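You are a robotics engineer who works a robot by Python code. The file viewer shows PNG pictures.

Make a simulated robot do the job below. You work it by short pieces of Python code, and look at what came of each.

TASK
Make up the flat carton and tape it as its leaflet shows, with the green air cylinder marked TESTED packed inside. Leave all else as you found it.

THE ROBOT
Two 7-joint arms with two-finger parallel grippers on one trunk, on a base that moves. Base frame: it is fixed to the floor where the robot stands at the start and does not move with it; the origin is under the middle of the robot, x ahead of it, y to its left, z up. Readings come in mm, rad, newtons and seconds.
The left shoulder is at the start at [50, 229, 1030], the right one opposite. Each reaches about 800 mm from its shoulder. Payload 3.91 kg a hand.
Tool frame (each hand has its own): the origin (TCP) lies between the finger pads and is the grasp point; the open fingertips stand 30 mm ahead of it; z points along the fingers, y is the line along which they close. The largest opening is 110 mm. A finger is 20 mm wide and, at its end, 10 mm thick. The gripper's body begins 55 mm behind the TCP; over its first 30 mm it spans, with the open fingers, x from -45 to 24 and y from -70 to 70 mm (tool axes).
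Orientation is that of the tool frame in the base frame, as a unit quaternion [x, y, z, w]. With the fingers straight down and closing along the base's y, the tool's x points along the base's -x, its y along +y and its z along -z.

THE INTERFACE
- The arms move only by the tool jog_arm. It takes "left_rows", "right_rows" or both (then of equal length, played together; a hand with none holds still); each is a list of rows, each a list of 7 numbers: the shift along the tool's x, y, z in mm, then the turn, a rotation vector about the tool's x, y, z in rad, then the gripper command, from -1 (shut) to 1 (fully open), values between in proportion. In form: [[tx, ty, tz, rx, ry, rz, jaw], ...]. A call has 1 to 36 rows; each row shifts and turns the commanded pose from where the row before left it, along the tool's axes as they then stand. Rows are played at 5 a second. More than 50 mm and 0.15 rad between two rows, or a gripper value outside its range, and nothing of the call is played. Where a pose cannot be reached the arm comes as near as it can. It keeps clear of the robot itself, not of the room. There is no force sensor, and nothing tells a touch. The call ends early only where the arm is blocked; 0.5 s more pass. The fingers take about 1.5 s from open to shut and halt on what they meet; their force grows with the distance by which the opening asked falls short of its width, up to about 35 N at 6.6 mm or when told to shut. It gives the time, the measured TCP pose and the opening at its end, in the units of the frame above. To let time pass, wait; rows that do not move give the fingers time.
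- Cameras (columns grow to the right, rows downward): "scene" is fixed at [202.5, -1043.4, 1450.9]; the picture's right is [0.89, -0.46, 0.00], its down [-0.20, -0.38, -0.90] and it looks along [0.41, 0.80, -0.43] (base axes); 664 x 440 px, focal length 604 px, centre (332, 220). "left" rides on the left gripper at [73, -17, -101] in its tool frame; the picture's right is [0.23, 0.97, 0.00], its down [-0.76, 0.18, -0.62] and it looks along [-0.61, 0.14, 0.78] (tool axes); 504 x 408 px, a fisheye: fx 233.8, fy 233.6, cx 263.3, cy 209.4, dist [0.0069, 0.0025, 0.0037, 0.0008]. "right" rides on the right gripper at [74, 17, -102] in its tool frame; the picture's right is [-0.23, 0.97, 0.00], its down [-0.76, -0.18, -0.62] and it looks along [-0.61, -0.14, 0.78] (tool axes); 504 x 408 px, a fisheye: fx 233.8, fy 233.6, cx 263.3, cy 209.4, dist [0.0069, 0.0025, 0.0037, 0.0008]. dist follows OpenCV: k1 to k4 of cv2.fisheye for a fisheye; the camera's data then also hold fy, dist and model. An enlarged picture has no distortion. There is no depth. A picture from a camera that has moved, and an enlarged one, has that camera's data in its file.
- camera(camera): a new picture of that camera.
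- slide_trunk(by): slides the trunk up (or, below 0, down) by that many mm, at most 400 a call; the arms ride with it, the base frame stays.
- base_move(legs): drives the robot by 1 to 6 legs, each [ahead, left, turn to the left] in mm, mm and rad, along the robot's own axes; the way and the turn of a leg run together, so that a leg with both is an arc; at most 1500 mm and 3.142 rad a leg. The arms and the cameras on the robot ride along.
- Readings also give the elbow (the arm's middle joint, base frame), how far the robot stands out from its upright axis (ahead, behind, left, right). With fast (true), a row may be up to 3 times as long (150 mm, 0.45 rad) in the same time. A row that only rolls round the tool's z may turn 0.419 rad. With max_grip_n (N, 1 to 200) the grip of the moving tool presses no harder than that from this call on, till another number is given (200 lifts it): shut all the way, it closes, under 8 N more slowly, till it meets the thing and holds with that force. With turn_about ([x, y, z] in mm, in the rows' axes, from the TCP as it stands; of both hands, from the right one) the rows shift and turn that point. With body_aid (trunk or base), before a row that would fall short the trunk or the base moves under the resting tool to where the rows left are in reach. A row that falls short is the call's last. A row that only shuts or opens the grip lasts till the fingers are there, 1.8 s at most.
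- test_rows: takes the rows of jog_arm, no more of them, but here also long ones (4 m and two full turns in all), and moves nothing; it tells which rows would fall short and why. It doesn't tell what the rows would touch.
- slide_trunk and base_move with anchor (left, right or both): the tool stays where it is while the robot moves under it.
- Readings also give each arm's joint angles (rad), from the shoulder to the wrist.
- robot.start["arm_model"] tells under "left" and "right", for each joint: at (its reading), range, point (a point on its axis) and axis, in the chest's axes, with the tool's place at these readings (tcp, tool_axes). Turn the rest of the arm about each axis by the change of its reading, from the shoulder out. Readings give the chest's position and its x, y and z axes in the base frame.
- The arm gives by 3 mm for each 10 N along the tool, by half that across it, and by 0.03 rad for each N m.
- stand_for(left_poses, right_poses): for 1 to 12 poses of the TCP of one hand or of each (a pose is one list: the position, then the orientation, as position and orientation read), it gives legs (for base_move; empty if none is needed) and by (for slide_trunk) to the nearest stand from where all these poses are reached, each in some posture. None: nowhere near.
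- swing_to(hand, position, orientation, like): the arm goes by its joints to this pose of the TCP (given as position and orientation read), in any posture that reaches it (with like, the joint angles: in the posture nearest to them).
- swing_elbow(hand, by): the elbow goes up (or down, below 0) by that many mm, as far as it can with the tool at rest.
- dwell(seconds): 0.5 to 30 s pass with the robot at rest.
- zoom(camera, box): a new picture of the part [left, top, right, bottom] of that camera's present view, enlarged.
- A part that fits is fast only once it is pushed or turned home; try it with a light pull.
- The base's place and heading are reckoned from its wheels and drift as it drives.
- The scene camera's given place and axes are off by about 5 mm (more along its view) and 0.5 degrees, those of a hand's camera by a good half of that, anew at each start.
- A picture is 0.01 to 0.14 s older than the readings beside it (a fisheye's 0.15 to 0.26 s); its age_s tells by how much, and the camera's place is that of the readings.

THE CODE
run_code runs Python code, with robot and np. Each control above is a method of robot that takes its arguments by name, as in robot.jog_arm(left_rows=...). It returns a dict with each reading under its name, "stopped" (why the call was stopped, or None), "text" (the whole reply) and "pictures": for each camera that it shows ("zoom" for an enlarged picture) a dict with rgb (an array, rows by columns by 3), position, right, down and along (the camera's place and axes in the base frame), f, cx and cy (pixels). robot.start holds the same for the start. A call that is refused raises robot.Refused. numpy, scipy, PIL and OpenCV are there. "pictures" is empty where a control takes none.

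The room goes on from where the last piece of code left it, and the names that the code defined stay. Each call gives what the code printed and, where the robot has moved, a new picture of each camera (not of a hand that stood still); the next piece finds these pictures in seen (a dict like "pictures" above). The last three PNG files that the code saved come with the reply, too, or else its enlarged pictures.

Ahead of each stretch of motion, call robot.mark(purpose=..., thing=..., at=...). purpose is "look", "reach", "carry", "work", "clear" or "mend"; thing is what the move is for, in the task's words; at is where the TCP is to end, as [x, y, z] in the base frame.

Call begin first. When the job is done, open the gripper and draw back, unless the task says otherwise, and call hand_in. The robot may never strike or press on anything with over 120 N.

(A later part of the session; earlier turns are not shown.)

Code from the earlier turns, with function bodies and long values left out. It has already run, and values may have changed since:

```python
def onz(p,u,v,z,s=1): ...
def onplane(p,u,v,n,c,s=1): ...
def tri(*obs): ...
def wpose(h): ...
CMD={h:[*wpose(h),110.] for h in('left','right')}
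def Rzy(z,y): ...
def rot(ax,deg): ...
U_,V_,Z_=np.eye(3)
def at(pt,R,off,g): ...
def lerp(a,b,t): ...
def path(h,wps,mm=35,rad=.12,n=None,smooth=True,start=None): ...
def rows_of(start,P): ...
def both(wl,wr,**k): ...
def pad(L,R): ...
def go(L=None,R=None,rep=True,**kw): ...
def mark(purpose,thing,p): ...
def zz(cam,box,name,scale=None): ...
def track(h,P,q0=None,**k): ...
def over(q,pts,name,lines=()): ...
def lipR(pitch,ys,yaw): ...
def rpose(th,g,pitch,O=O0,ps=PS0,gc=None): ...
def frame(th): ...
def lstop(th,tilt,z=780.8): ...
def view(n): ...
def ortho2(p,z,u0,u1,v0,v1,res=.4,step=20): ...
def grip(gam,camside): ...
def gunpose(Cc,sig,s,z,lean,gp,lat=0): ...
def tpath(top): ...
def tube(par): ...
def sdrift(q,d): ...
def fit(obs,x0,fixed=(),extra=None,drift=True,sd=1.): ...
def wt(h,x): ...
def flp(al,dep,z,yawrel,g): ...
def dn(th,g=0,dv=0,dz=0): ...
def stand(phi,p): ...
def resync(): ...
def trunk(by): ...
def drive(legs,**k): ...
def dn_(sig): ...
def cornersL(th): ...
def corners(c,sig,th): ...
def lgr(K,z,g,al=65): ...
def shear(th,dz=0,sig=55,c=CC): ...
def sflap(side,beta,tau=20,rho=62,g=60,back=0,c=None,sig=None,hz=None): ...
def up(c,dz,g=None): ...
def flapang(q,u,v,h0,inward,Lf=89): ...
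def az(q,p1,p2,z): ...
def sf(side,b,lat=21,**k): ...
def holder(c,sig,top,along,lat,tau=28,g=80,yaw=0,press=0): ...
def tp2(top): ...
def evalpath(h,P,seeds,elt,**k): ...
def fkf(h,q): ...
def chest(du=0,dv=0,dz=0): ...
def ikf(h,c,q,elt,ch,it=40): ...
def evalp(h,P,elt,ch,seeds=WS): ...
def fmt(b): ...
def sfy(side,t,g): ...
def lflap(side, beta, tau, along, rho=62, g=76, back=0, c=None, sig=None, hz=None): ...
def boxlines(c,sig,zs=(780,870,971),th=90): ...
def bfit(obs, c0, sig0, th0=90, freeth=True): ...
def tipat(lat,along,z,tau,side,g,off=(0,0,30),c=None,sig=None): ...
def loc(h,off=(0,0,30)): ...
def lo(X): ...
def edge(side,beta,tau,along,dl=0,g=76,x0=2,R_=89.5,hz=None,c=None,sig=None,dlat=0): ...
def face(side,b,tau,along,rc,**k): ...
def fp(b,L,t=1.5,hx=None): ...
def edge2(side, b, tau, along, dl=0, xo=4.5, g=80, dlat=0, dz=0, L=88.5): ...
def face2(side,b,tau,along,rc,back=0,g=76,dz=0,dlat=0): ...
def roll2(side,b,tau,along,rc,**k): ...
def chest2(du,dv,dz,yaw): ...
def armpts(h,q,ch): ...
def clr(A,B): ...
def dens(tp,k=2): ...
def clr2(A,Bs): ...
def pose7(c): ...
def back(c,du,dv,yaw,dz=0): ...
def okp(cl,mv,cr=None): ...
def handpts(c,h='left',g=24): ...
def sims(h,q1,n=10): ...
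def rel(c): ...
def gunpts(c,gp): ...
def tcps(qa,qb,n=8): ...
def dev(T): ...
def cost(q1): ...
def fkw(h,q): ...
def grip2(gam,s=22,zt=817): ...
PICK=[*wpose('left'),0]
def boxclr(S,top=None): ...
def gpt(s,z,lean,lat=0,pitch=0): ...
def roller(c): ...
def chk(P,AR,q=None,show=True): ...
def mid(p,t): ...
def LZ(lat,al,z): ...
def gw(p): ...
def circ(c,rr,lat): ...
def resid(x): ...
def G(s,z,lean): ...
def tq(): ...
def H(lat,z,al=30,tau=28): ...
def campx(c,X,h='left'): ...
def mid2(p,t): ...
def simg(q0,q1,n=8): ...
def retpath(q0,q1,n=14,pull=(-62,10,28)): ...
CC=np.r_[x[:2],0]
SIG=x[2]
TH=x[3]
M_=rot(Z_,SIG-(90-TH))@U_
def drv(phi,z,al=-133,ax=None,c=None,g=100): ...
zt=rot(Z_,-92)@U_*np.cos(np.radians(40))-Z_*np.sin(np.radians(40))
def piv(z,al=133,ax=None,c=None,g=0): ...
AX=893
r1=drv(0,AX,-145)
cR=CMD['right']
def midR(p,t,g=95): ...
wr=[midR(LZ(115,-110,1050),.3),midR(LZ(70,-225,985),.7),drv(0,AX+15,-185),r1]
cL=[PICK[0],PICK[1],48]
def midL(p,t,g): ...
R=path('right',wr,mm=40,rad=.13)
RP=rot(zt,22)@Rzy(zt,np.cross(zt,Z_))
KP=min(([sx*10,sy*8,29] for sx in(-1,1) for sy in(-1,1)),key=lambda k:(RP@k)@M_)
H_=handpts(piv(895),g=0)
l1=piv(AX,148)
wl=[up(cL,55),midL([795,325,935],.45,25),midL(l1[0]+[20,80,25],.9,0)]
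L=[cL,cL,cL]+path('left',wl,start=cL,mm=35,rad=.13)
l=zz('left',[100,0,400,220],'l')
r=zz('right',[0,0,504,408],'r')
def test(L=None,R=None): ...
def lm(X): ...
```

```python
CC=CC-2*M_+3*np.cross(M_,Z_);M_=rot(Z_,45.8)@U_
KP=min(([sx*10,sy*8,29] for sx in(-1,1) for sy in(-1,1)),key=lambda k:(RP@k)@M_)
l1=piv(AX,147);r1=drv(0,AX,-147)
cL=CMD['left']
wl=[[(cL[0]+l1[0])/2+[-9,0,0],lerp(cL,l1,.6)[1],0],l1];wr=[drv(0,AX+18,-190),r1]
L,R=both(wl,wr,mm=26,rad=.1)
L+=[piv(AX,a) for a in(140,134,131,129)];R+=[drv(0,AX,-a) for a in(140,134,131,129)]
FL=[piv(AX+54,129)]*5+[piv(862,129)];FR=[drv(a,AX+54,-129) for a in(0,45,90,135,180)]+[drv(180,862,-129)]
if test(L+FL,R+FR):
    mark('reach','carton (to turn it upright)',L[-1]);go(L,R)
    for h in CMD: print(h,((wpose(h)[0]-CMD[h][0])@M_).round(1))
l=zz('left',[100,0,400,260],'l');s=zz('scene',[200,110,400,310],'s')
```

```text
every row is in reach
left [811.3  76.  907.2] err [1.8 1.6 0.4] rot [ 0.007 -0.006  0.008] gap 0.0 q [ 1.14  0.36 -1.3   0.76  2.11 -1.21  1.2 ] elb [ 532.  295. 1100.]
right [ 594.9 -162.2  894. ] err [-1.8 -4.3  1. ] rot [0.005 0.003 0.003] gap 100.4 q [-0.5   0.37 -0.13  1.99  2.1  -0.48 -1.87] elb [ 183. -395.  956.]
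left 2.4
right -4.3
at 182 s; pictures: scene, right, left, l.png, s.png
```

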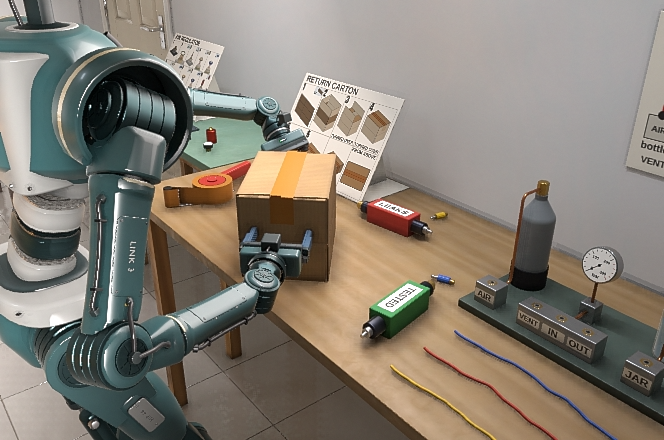

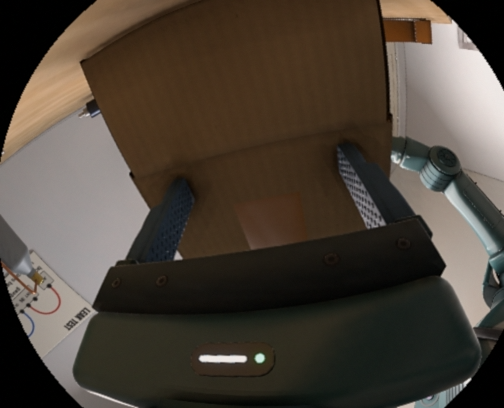

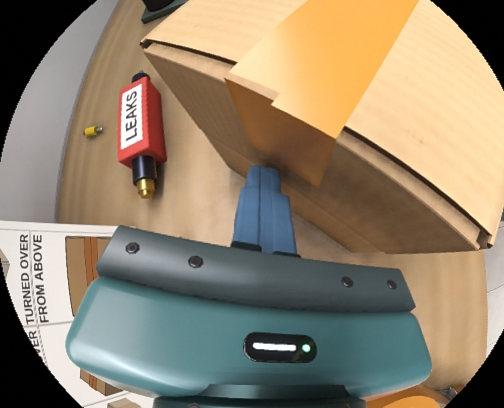

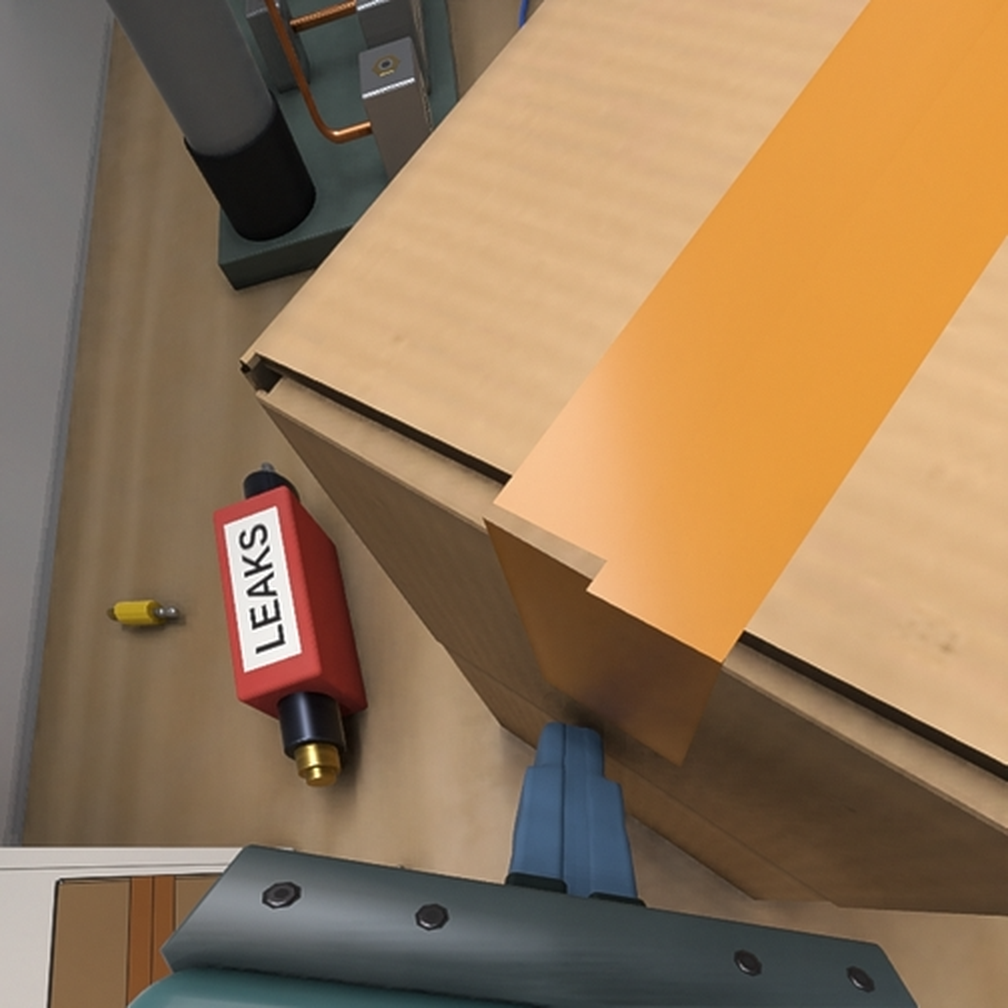

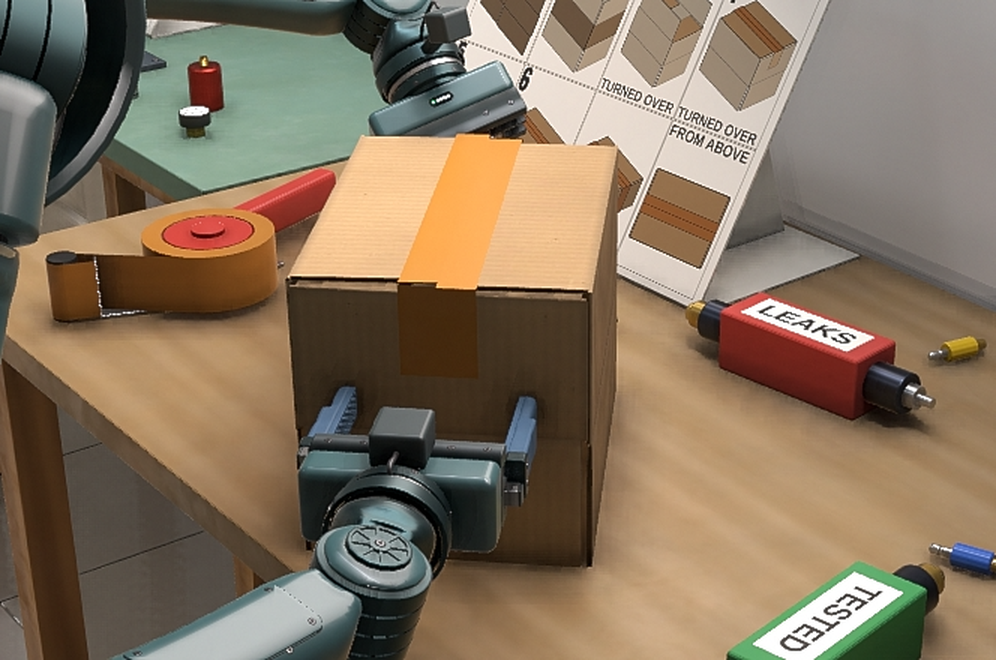

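```python
zs=[AX+4,AX+14,AX+30,AX+45,AX+54]
mark('carry','carton (turn it upright)',drv(180,862,-129))
go([piv(z,128.5) for z in zs],[drv(0,z,-128.5) for z in zs])
for h in CMD: print(h,((wpose(h)[0]-CMD[h][0])@M_).round(1))
s=zz('scene',[200,90,400,310],'s')
```

```text
left [810.7  78.  960.7] err [ 1.5  4.  -0.1] rot [ 0.009 -0.008  0.012] gap 0.0 q [ 1.23  0.44 -1.34  0.92  2.13 -1.21  1.33] elb [ 531.  320. 1125.]
right [ 593.9 -160.7  947.6] err [-3.2 -3.2  0.6] rot [0.001 0.002 0.002] gap 100.4 q [-0.5   0.56 -0.19  2.18  2.04 -0.28 -1.67] elb [ 199. -440.  973.]
left 3.9
right -4.5
at 184 s; pictures: scene, right, left, s.png
```

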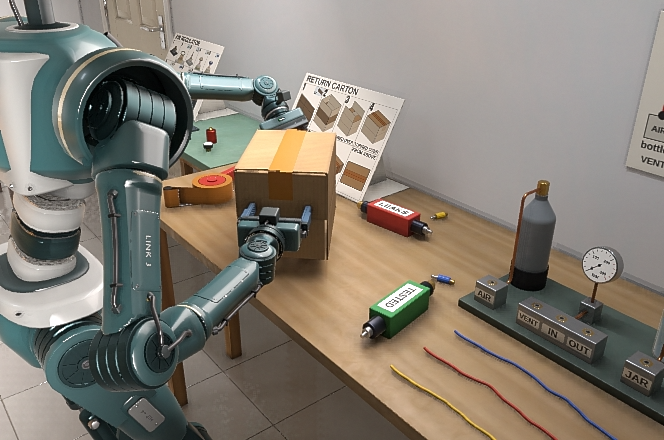

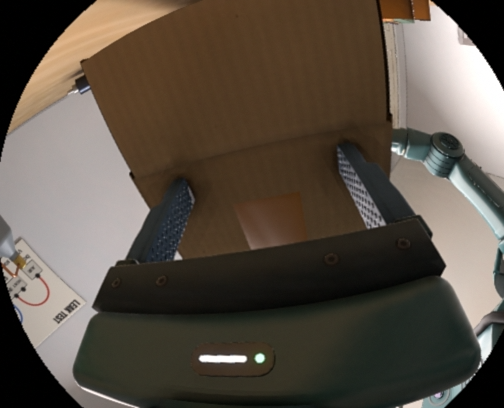

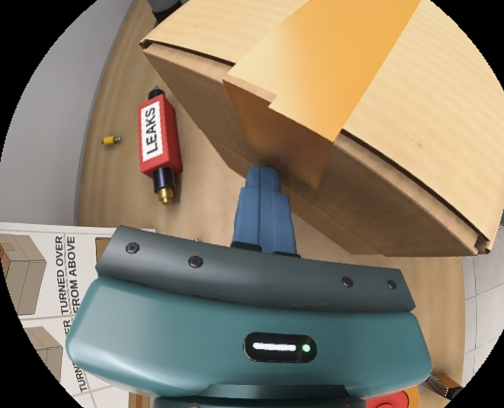

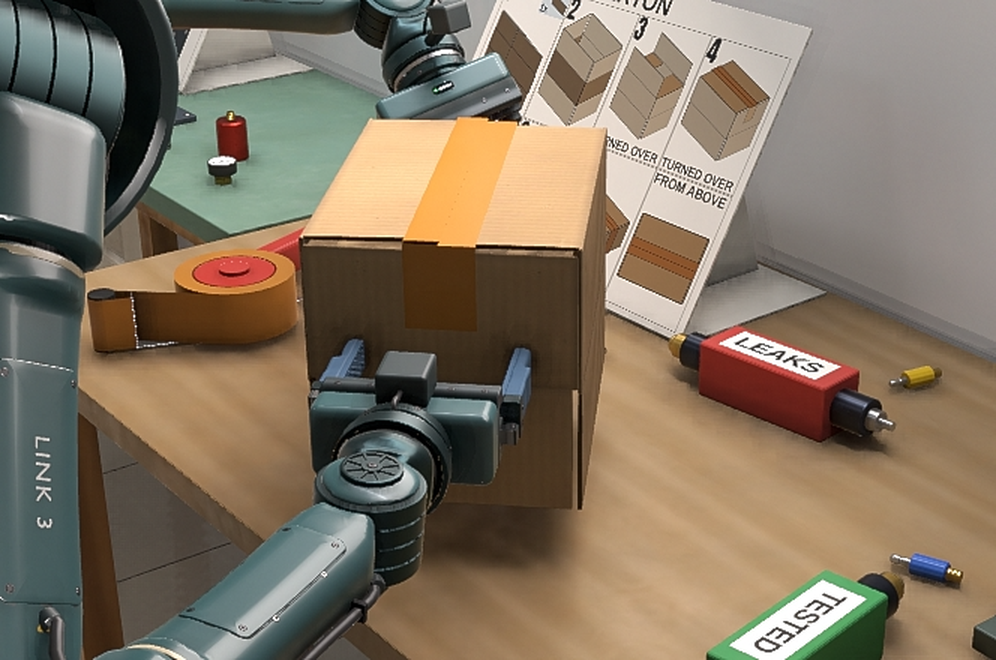

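```python
angs=np.cumsum([4,9,13,15,16,16,17,17,16,16,15,13,9,4]);print(angs[-1])
go(R=[drv(a,AX+54,-128.5) for a in angs])
for h in CMD: print(h,((wpose(h)[0]-CMD[h][0])@M_).round(1))
s=zz('scene',[200,90,400,310],'s');r=zz('right',[0,0,504,408],'r');l=zz('left',[0,0,504,408],'l')
```

```text
180
left [810.8  78.2 960.7] err [ 1.6  4.2 -0.1] rot [ 0.011 -0.007  0.01 ] gap 0.0 q [ 1.23  0.44 -1.34  0.91  2.13 -1.21  1.33] elb [ 530.  319. 1123.]
right [ 593.7 -161.   947.2] err [-3.3 -3.4  0.2] rot [-0.005  0.006  0.007] gap 100.6 q [-0.45  0.7  -0.3   2.18  2.5  -0.17  1.07] elb [ 223. -472.  992.]
left 4.1
right -4.8
at 187 s; pictures: scene, right, s.png, r.png, l.png
```

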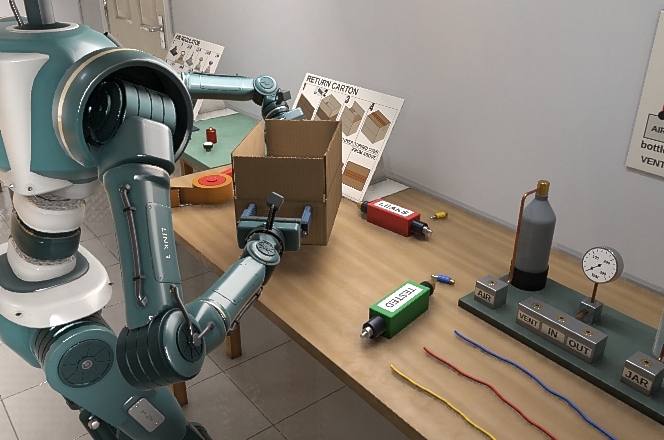

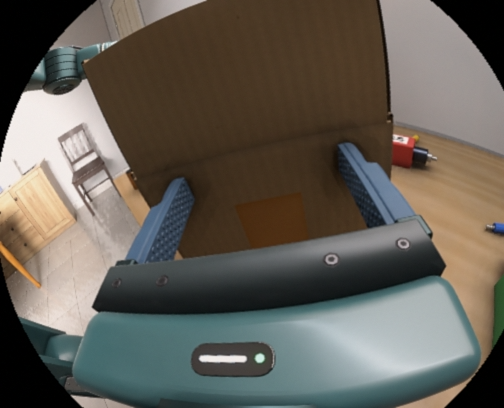

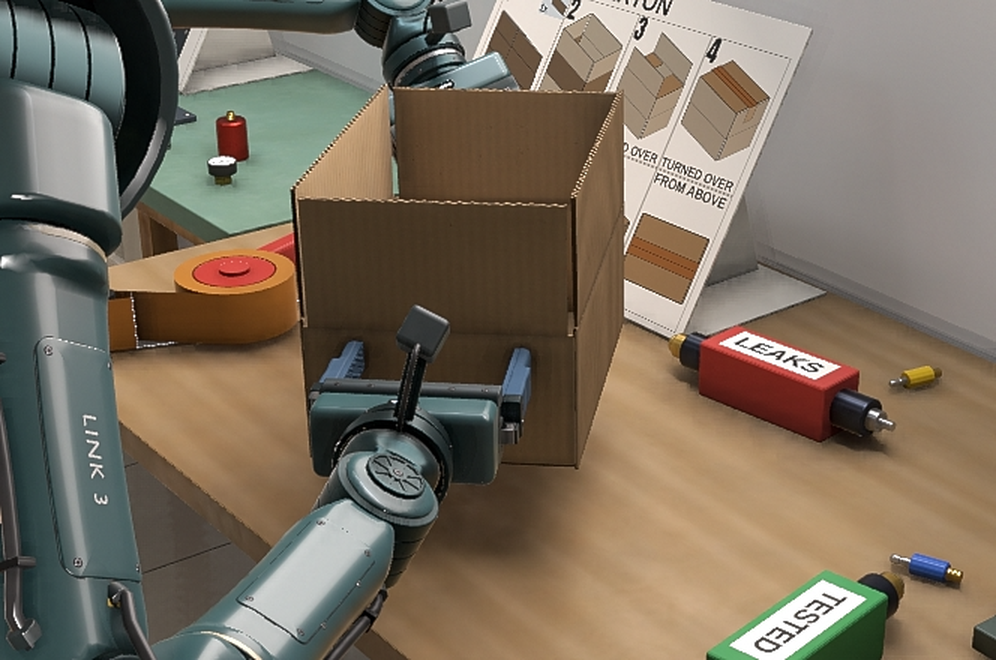

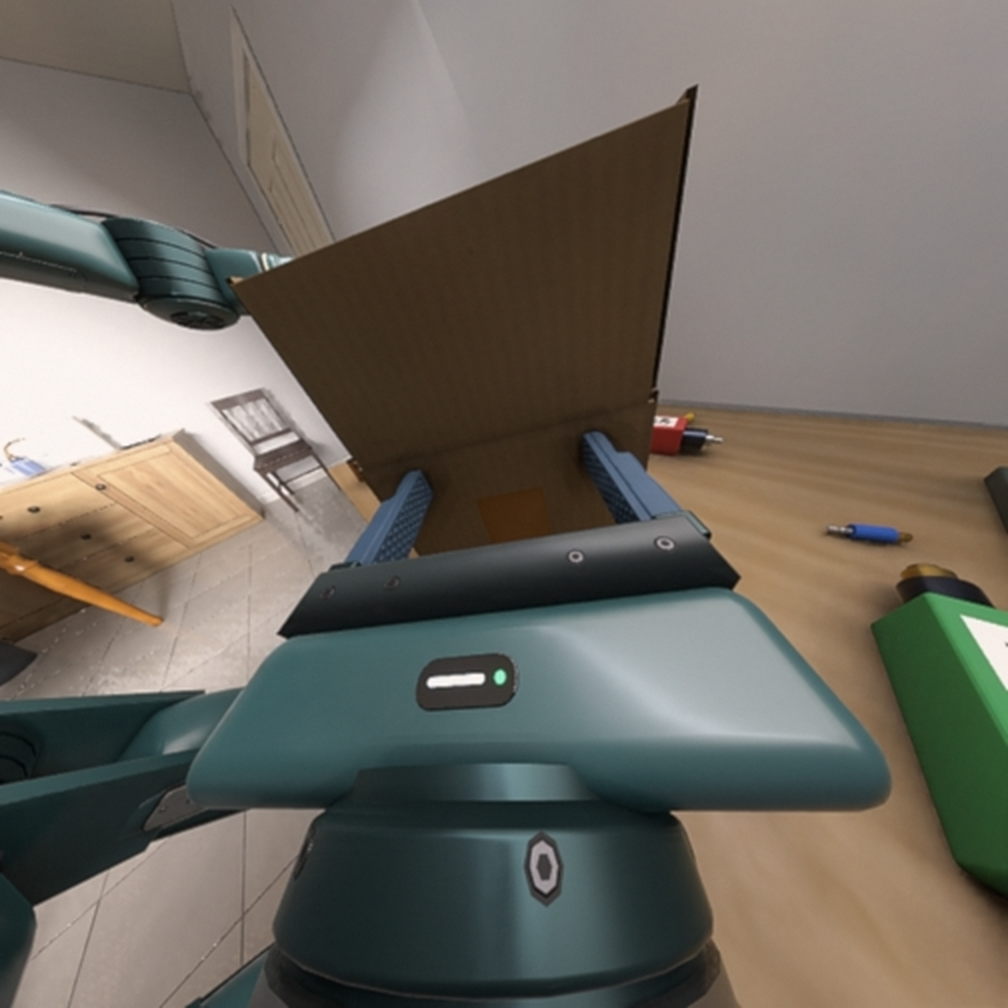

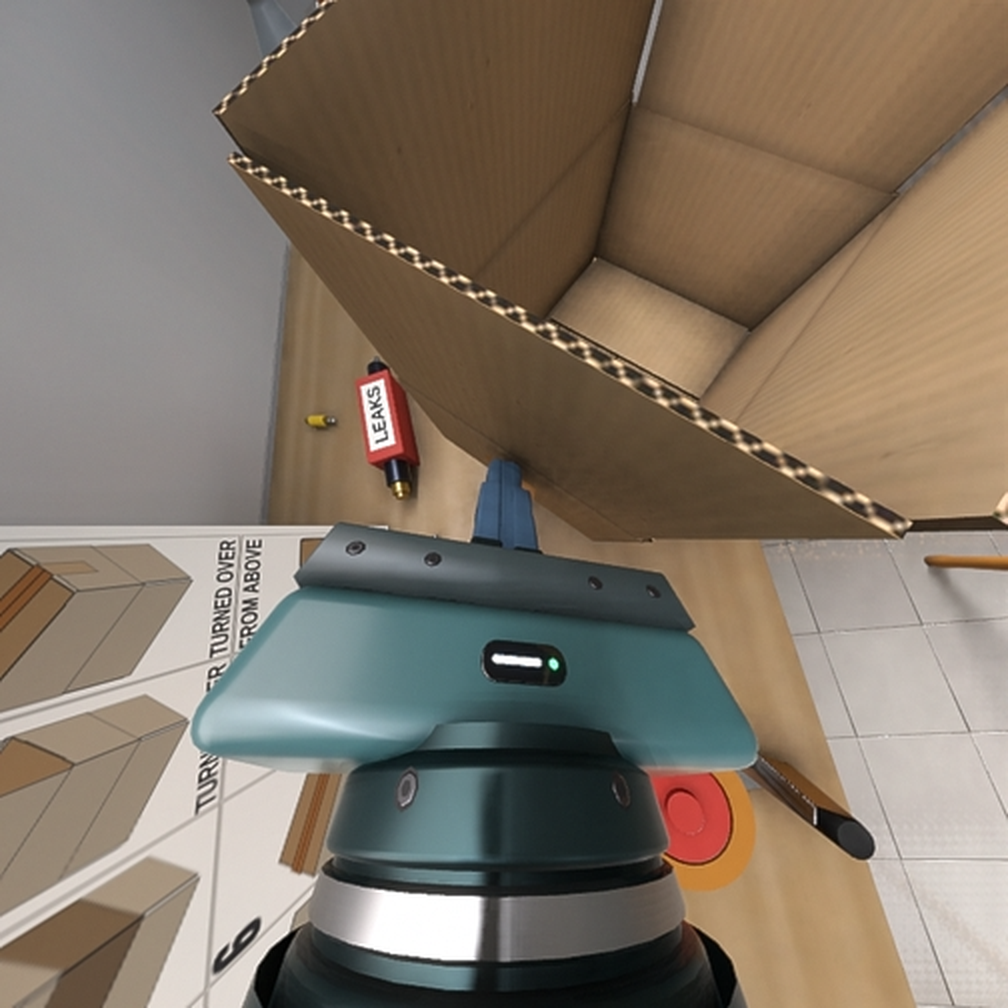

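```python
C1=CC.copy();C2=np.array([709.,-32.,0]);print(C1)
zs=[943,932,915,897,882,872,866,863,861];ts=np.clip((947-np.array(zs))/70,0,1)
L=[piv(z,128.5,c=C1+(C2-C1)*t) for z,t in zip(zs,ts)];R=[drv(180,z,-128.5,c=C1+(C2-C1)*t) for z,t in zip(zs,ts)]
if test(L,R):
    mark('carry','carton (set it down upright)',R[-1]);go(L,R);CC=C2
s=zz('scene',[200,130,400,330],'s');r=zz('right',[0,0,504,408],'r')
```

```text
[707.551 -43.948   0.   ]
every row is in reach
left [813.2  88.9 880.1] err [2.5 2.9 5.3] rot [ 0.002 -0.006  0.006] gap 0.0 q [ 1.12  0.31 -1.29  0.61  2.13 -1.24  1.09] elb [ 535.  279. 1090.]
right [ 595.  -149.5  861.7] err [-3.5 -3.8  0.7] rot [0.003 0.001 0.004] gap 100.6 q [-0.44  0.45 -0.29  1.87  2.45 -0.42  0.92] elb [ 206. -409.  952.]
at 189 s; pictures: scene, right, left, s.png, r.png
```

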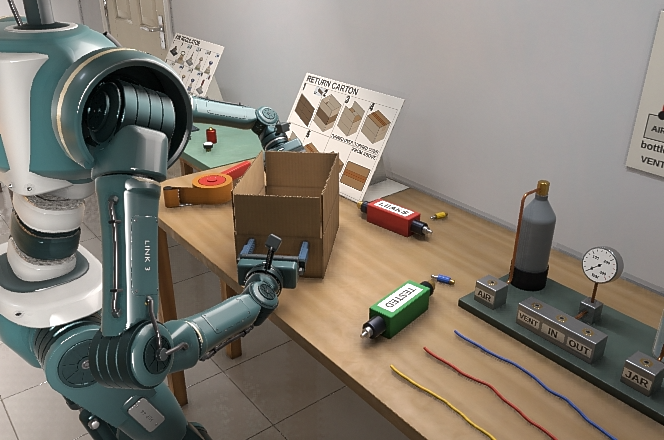

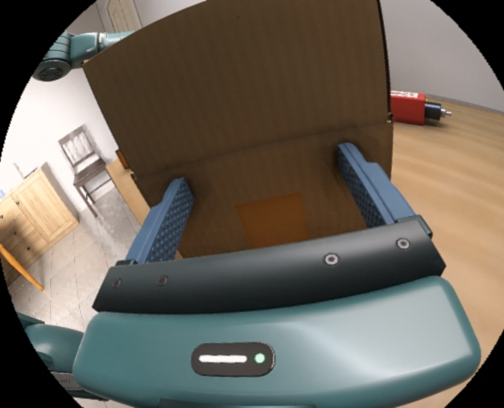

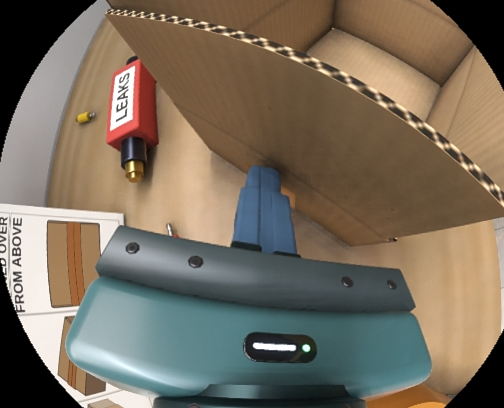

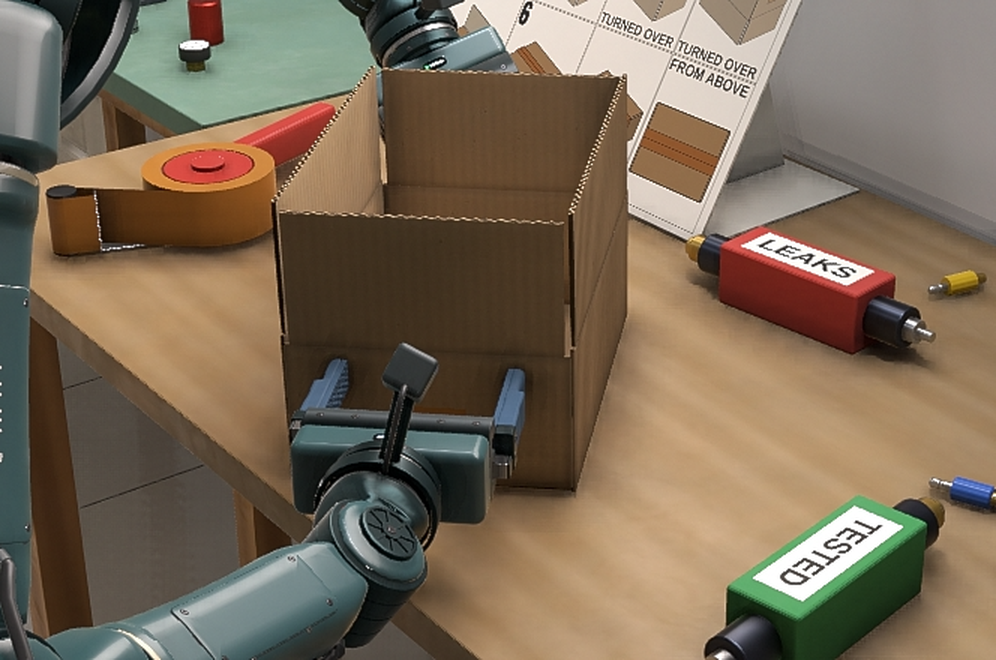

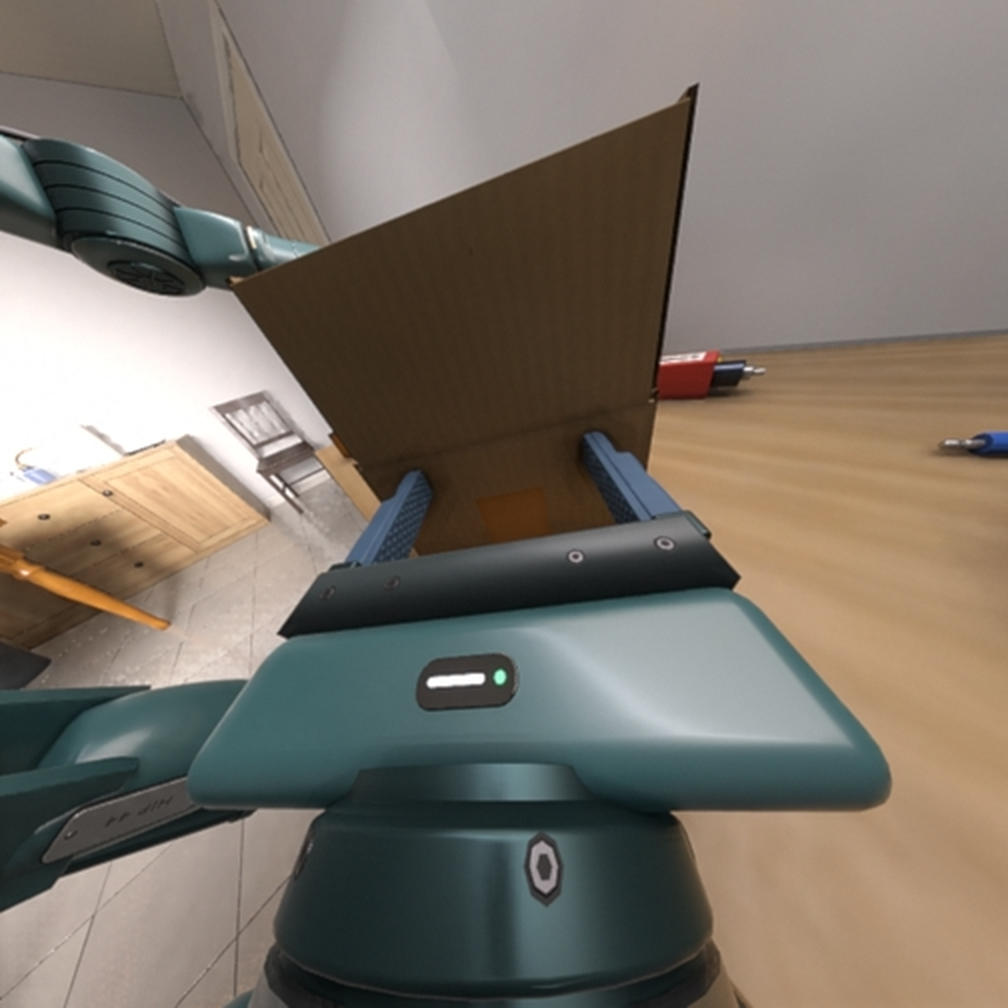

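```python
SIG=44.0;d_,n_=dn_(SIG);DZ=-89.5
CY=np.array([714.,-391,0]);AZC=11.
def down_x(azx): return Rzy(-Z_,np.cross(-Z_,rot(Z_,azx)@U_))
print(down_x(191).round(2))
gpk=[CY+Z_*814,down_x(180+AZC),80];gpl=[CC+Z_*821,down_x(180+SIG),0]
def flipx(c): return [c[0],c[1]@rot(Z_,180),c[2]]
def tipL(lat,al,z,tau,g,off=(0,0,30)):
    t=np.radians(tau);return at(CC+lat*n_+al*d_+Z_*z,Rzy(-Z_*np.cos(t)+n_*np.sin(t),d_),off,g)
KR={'cyl':[up(gpk,110),gpk,up(gpk,210),up(gpl,210),gpl],'sflap':[sflap(-1,b,20,hz=881) for b in(0,60,115)],'hold':[tipat(42,0,z,0,1,110) for z in(990,875)],
 'cd':[tipat(95,30,985,17,1,80),tipat(2,30,886,10,1,80),tipat(7,30,886,28,1,80),tipat(69,30,886,28,1,80)]}
KL={'sflap':[sflap(1,b,20,hz=881) for b in(0,60,115)],'ab':[tipL(-92,0,980,20,76),tipL(-20,0,935,36,76),tipL(-30,30,888,44,76)],'pick':[up(PICK,90),PICK],
 'tape':[G(s_,z_+DZ,l_) for s_,z_,l_ in((-160,910,-35),(-141,972,-35),(-95,982,-30),(30,981,-18),(131,980,8),(139,915,26),(139,915,3))]}
for dz in(0,-45,-90):
    ch=chest(0,0,dz);print('dz',dz)
    for k,P in KR.items(): b=evalp('right',P,np.array([.1,-1,-.2]),ch);print('  R',k,fmt(b),b[4][0].round(1) if b else'')
    for k,P in KL.items(): b=evalp('left',P,np.array([.1,.9,-.4]),ch);print('  L',k,fmt(b),b[4][0].round(1) if b else'')
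```

```text
[[-0.98 -0.19 -0.  ]
 [-0.19  0.98 -0.  ]
 [ 0.    0.   -1.  ]]
dz 0
  R cyl e0 m0.28(j6) st0.9 j6 1.23 [ 1.   1.1 -1.2  1.6  1.3 -1.5  0.4]
  R sflap e0 m0.19(j4) st0.2 j6 1.29 [ 1.1  0.9 -1.3  2.3 -2.1  1.4 -2.4]
  R hold e0 m0.31(j6) st0.2 j6 1.54 [ 1.4  0.3 -1.4  1.4  1.4 -1.7 -1.2]
  R cd e0 m0.37(j6) st0.3 j6 1.45 [ 1.4  0.2 -1.4  0.9  1.7 -1.6 -1.6]
  L sflap e0 m0.28(j4) st0.5 j6 1.58 [ 1.4 -0.  -1.2  0.3  1.4 -1.7  1. ]
  L ab e0 m0.41(j6) st0.4 j6 0.89 [ 1.1  0.6 -1.1  2.1  1.1 -1.6  0.4]
  L pick e0 m0.50(j6) st0.2 j6 1.29 [ 1.   0.8 -1.   1.1  1.1 -1.5  0.5]
  L tape e0 m0.30(j4) st0.6 j6 0.26 [ 0.4  0.3 -1.5  2.1 -0.9 -0.7  1.2]
dz -45
  R cyl e0 m0.18(j6) st0.9 j6 1.33 [ 1.1  1.1 -1.1  1.7  1.4 -1.6  0.4]
  R sflap e0 m0.16(j4) st0.2 j6 1.36 [ 1.2  0.9 -1.3  2.4 -2.   1.5 -2.4]
  R hold e0 m0.26(j6) st0.2 j6 1.60 [ 1.5  0.3 -1.4  1.4  1.5 -1.7 -1.2]
  R cd e1 m0.31(j6) st0.3 j6 1.50 [ 1.5  0.2 -1.4  0.9 -1.4  1.7  1.6]
  L sflap e0 m0.23(j6) st0.5 j6 1.65 [ 1.5  0.  -1.2  0.4 -1.7  1.8 -2. ]
  L ab e0 m0.36(j6) st0.4 j6 0.99 [ 1.2  0.6 -1.1  2.1  1.2 -1.6  0.5]
  L pick e0 m0.40(j6) st0.2 j6 1.40 [ 1.1  0.8 -1.   1.1  1.1 -1.6  0.5]
  L tape e0 m0.23(j4) st1.0 j6 0.25 [ 0.5  0.2 -1.4  2.2 -0.7 -0.8  1. ]
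dz -90
  R cyl e0 m0.08(j6) st0.9 j6 1.44 [ 1.2  1.1 -1.1  1.7  1.4 -1.7  0.4]
  R sflap e0 m0.16(j4) st0.2 j6 1.42 [ 1.4  0.8 -1.3  2.4 -1.8  1.5 -2.4]
  R hold e0 m0.21(j6) st0.2 j6 1.66 [ 1.6  0.3 -1.4  1.4  1.6 -1.8 -1.2]
  R cd e0 m0.24(j6) st0.4 j6 1.55 [ 1.6  0.2 -1.4  0.9  1.8 -1.8 -1.6]
  L sflap e0 m0.16(j6) st0.5 j6 1.72 [ 1.5  0.  -1.2  0.4 -1.7  1.8 -2. ]
  L ab e0 m0.32(j6) st0.3 j6 1.08 [ 1.3  0.6 -1.1  2.1  1.3 -1.7  0.5]
  L pick e0 m0.30(j6) st0.2 j6 1.51 [ 1.2  0.8 -0.9  1.1 -2.   1.7 -2.6]
  L tape e1 m0.01(j5) st0.8 j6 0.24 [ 0.6  0.2 -1.4  2.2  2.6  0.9 -2.2]
at 189 s; pictures: none, as the robot has not moved
```

```python
pre=up(gpk,105);cR=CMD['right']
r0=drv(180,863,-143)
def midR(p,t,g): return [np.array(p,float),lerp(r0,pre,t)[1],g]
wr=[midR([568,-200,885],.1,98),midR([610,-320,945],.55,88),pre]
R=[drv(180,862,-135),r0]+path('right',wr,start=r0,mm=40,rad=.14)
L=[piv(862,135),piv(865,143)]+path('left',[piv(935,158,c=CC-25*n_)],start=piv(865,143),mm=15)
print(len(R))
for c in R[::2]: H_=handpts(c,'right',100);print(c[0].round(0),'box',round(boxclr(H_)),'low',round((H_[0][:,2]-H_[1]).min()),c[1][:,0].round(2))
if test(L,R+[gpk,up(gpk,200),up(gpl,210),gpl]):
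    mark('reach','green air cylinder marked TESTED',gpk);go(L,R)
    r=zz('right',[130,30,400,260],'r');l=zz('left',[0,0,504,408],'l')
```

```text
22
[ 594. -150.  862.] box 0 low 810 [ 0. -0.  1.]
[ 575. -180.  875.] box 29 low 827 [-0.05  0.08  1.  ]
[ 569. -217.  894.] box 49 low 855 [-0.17  0.23  0.96]
[ 574. -248.  912.] box 59 low 874 [-0.31  0.35  0.88]
[ 584. -275.  929.] box 66 low 882 [-0.46  0.42  0.78]
[ 597. -299.  940.] box 73 low 889 [-0.61  0.44  0.66]
[ 610. -320.  945.] box 80 low 891 [-0.75  0.42  0.52]
[ 626. -339.  944.] box 89 low 891 [-0.86  0.34  0.38]
[ 647. -357.  942.] box 98 low 892 [-0.94  0.22  0.24]
[ 671. -372.  936.] box 111 low 892 [-0.99  0.07  0.12]
[ 699. -385.  926.] box 126 low 891 [-0.99 -0.1   0.03]
every row is in reach
left [813.5 123.8 948.6] err [-0.4 -1.3 -0.2] rot [ 0.     0.001 -0.003] gap 0.0 q [ 1.22  0.46 -1.32  0.79  2.17 -1.31  1.2 ] elb [ 526.  321. 1123.]
right [ 713.5 -391.6  919. ] err [-0.5 -0.6  0. ] rot [0.006 0.    0.005] gap 80.3 q [ 0.69  0.99 -0.69  1.63  1.14 -1.67  0.28] elb [ 442. -517. 1084.]
at 194 s; pictures: scene, right, left, r.png, l.png
```

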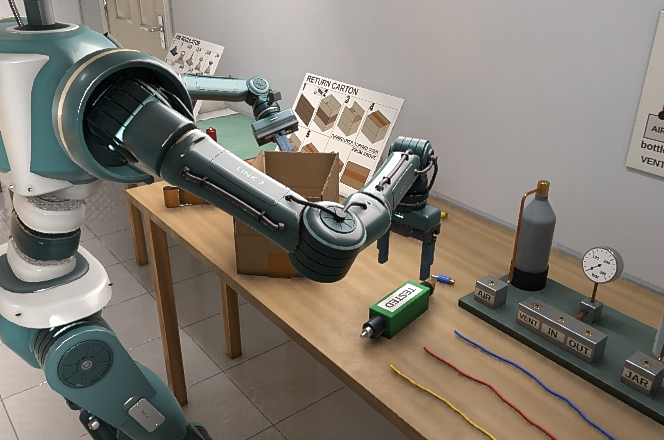

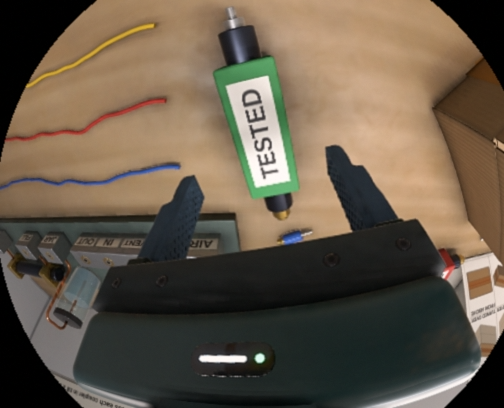

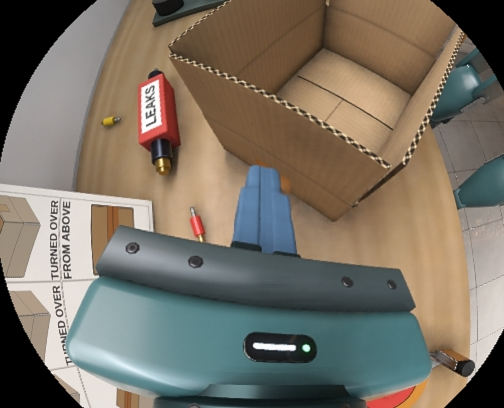

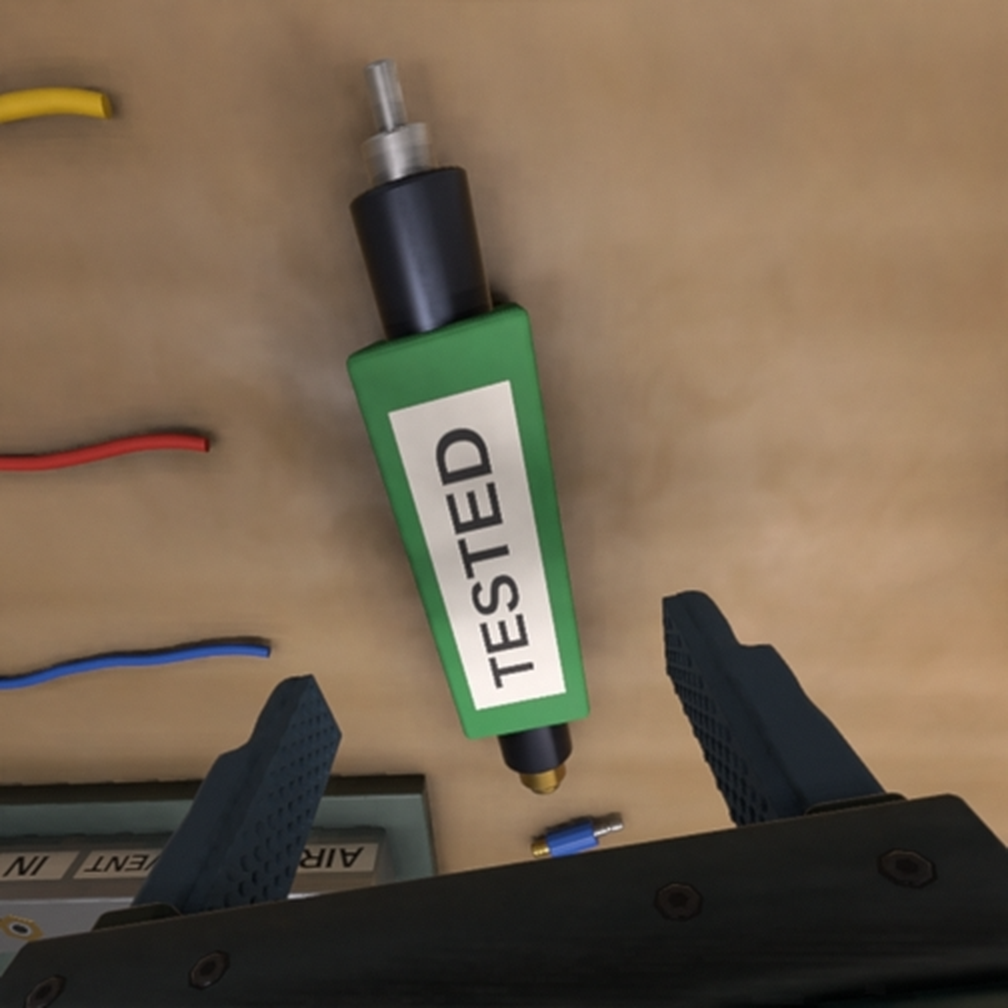

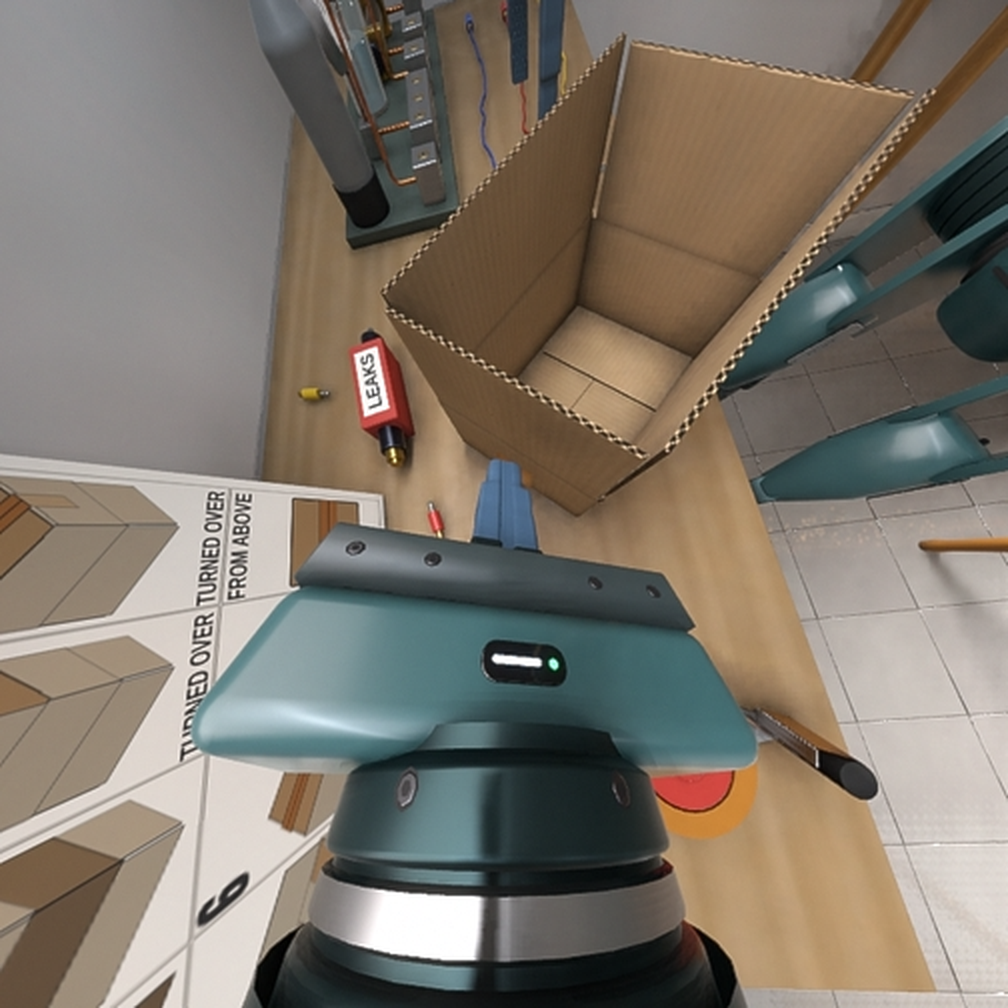

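```python
cs=[onz(r,*p,830) for p in((347,358),(527,305),(590,718),(468,738))];print(np.round(cs,1),np.mean(cs,0).round(1))
print(az(r,(437,330),(529,728),830),np.linalg.norm(cs[0]-cs[1]).round(1),np.linalg.norm(cs[2]-cs[3]).round(1))
print('ends',onz(r,380,62,809).round(0),onz(r,542,793,809).round(0))
s=zz('scene',[200,120,480,350],'s');S_=sdrift(s,[0,3,.2,2.2])
for nm,a_,b_ in(('Dlong',(385,293),None),('Dshort',(386,311),None),('Ashort',(648,456),None),('Along',(668,450),None),('Clong',(626,35),None),('Cshort',(634,43),None),('Bshort',(914,95),None),('Blong',(933,90),None)):
    print(nm,lo(onz(l,*a_,975)))
print('foot A',lo(onz(l,578,516,783)),'hinge C',lo(onz(l,592,219,883)),'floor C',lo(onz(l,579,307,788)),'floor B',lo(onz(l,693,357,788)))
over(S_,[],'s',boxlines(CC,SIG,(783,884,975),92))
```

```text
[[ 652.4 -427.2  830. ]
 [ 642.9 -380.   830. ]
 [ 768.4 -356.   830. ]
 [ 776.1 -403.   830. ]] [ 710.  -391.6  830. ]
(np.float64(10.8), array([ 647., -403.,  830.]), array([ 772., -379.,  830.]), np.float64(127.2)) 48.2 47.6
ends [ 597. -413.  809.] [ 824. -372.  809.]
Dlong [ 93.4 126.1 975. ]
Dshort [ 83.3 135.5 975. ]
Ashort [-82.8 129.3 975. ]
Along [-88.  122.1 975. ]
Clong [  93.  -128.7  975. ]
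Cshort [  82.8 -122.4  975. ]
Bshort [ -83.4 -122.8  975. ]
Blong [ -89.6 -129.1  975. ]
foot A [-86.1 124.4 783. ] hinge C [  92.5 -126.7  883. ] floor C [  89.7 -130.4  788. ] floor B [ -82.4 -136.8  788. ]
at 194 s; pictures: s.png
```

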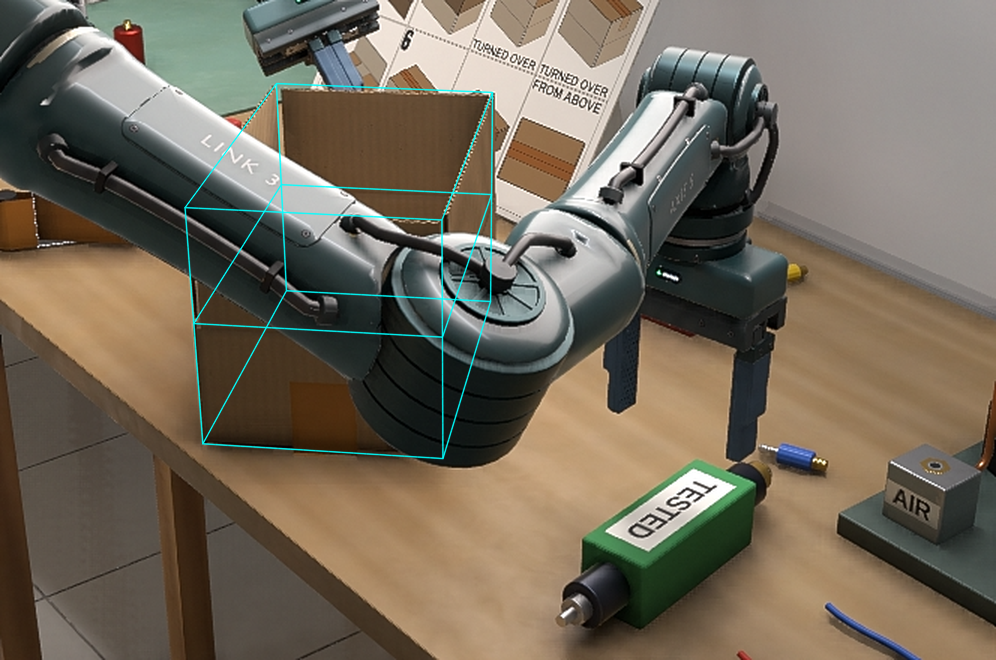

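```python
print(tri((r,380,62),(S_,559,615)),tri((r,542,793),(S_,770,470)),tri((r,347,358),(S_,641,580)),tri((r,590,718),(S_,697,461)))
CY=np.array([710.5,-391.5,0]);AZC=10.8
gpk=[CY+Z_*814,down_x(180+AZC),72]
R=path('right',[up(gpk,45),up(gpk,16)],mm=28)+[up(gpk,6),gpk]
if test(R=R):
    mark('reach','green air cylinder marked TESTED',gpk)
    if go(R=R):
        go(R=[[gpk[0],gpk[1],0]])
r=zz('right',[100,0,430,280],'r')
```

```text
(array([ 598.4, -412.7,  813.6]), [0.1, 0.1]) (array([ 825. , -372.4,  809.6]), [1.3, 1.3]) (array([ 652.3, -427.9,  824.6]), [0.6, 0.6]) (array([ 768.3, -356.5,  831.2]), [0.7, 0.7])
every row is in reach
left [813.5 123.9 948.5] err [-0.4 -1.2 -0.3] rot [ 0.     0.001 -0.003] gap 0.0 q [ 1.22  0.46 -1.32  0.79  2.17 -1.31  1.2 ] elb [ 526.  321. 1123.]
right [ 710.4 -391.7  813.2] err [-0.1 -0.2 -0.8] rot [0.006 0.004 0.001] gap 72.3 q [ 0.56  0.9  -0.76  1.46  1.03 -1.44  0.22] elb [ 432. -494. 1053.]
left [813.6 123.8 948.5] err [-0.3 -1.3 -0.3] rot [ 0.     0.001 -0.003] gap 0.0 q [ 1.22  0.46 -1.32  0.79  2.17 -1.31  1.2 ] elb [ 526.  321. 1123.]
right [ 710.5 -391.6  813.5] err [ 0.  -0.1 -0.5] rot [0.004 0.004 0.001] gap 49.7 q [ 0.56  0.9  -0.76  1.46  1.03 -1.44  0.22] elb [ 432. -494. 1053.]
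at 197 s; pictures: scene, right, r.png
```

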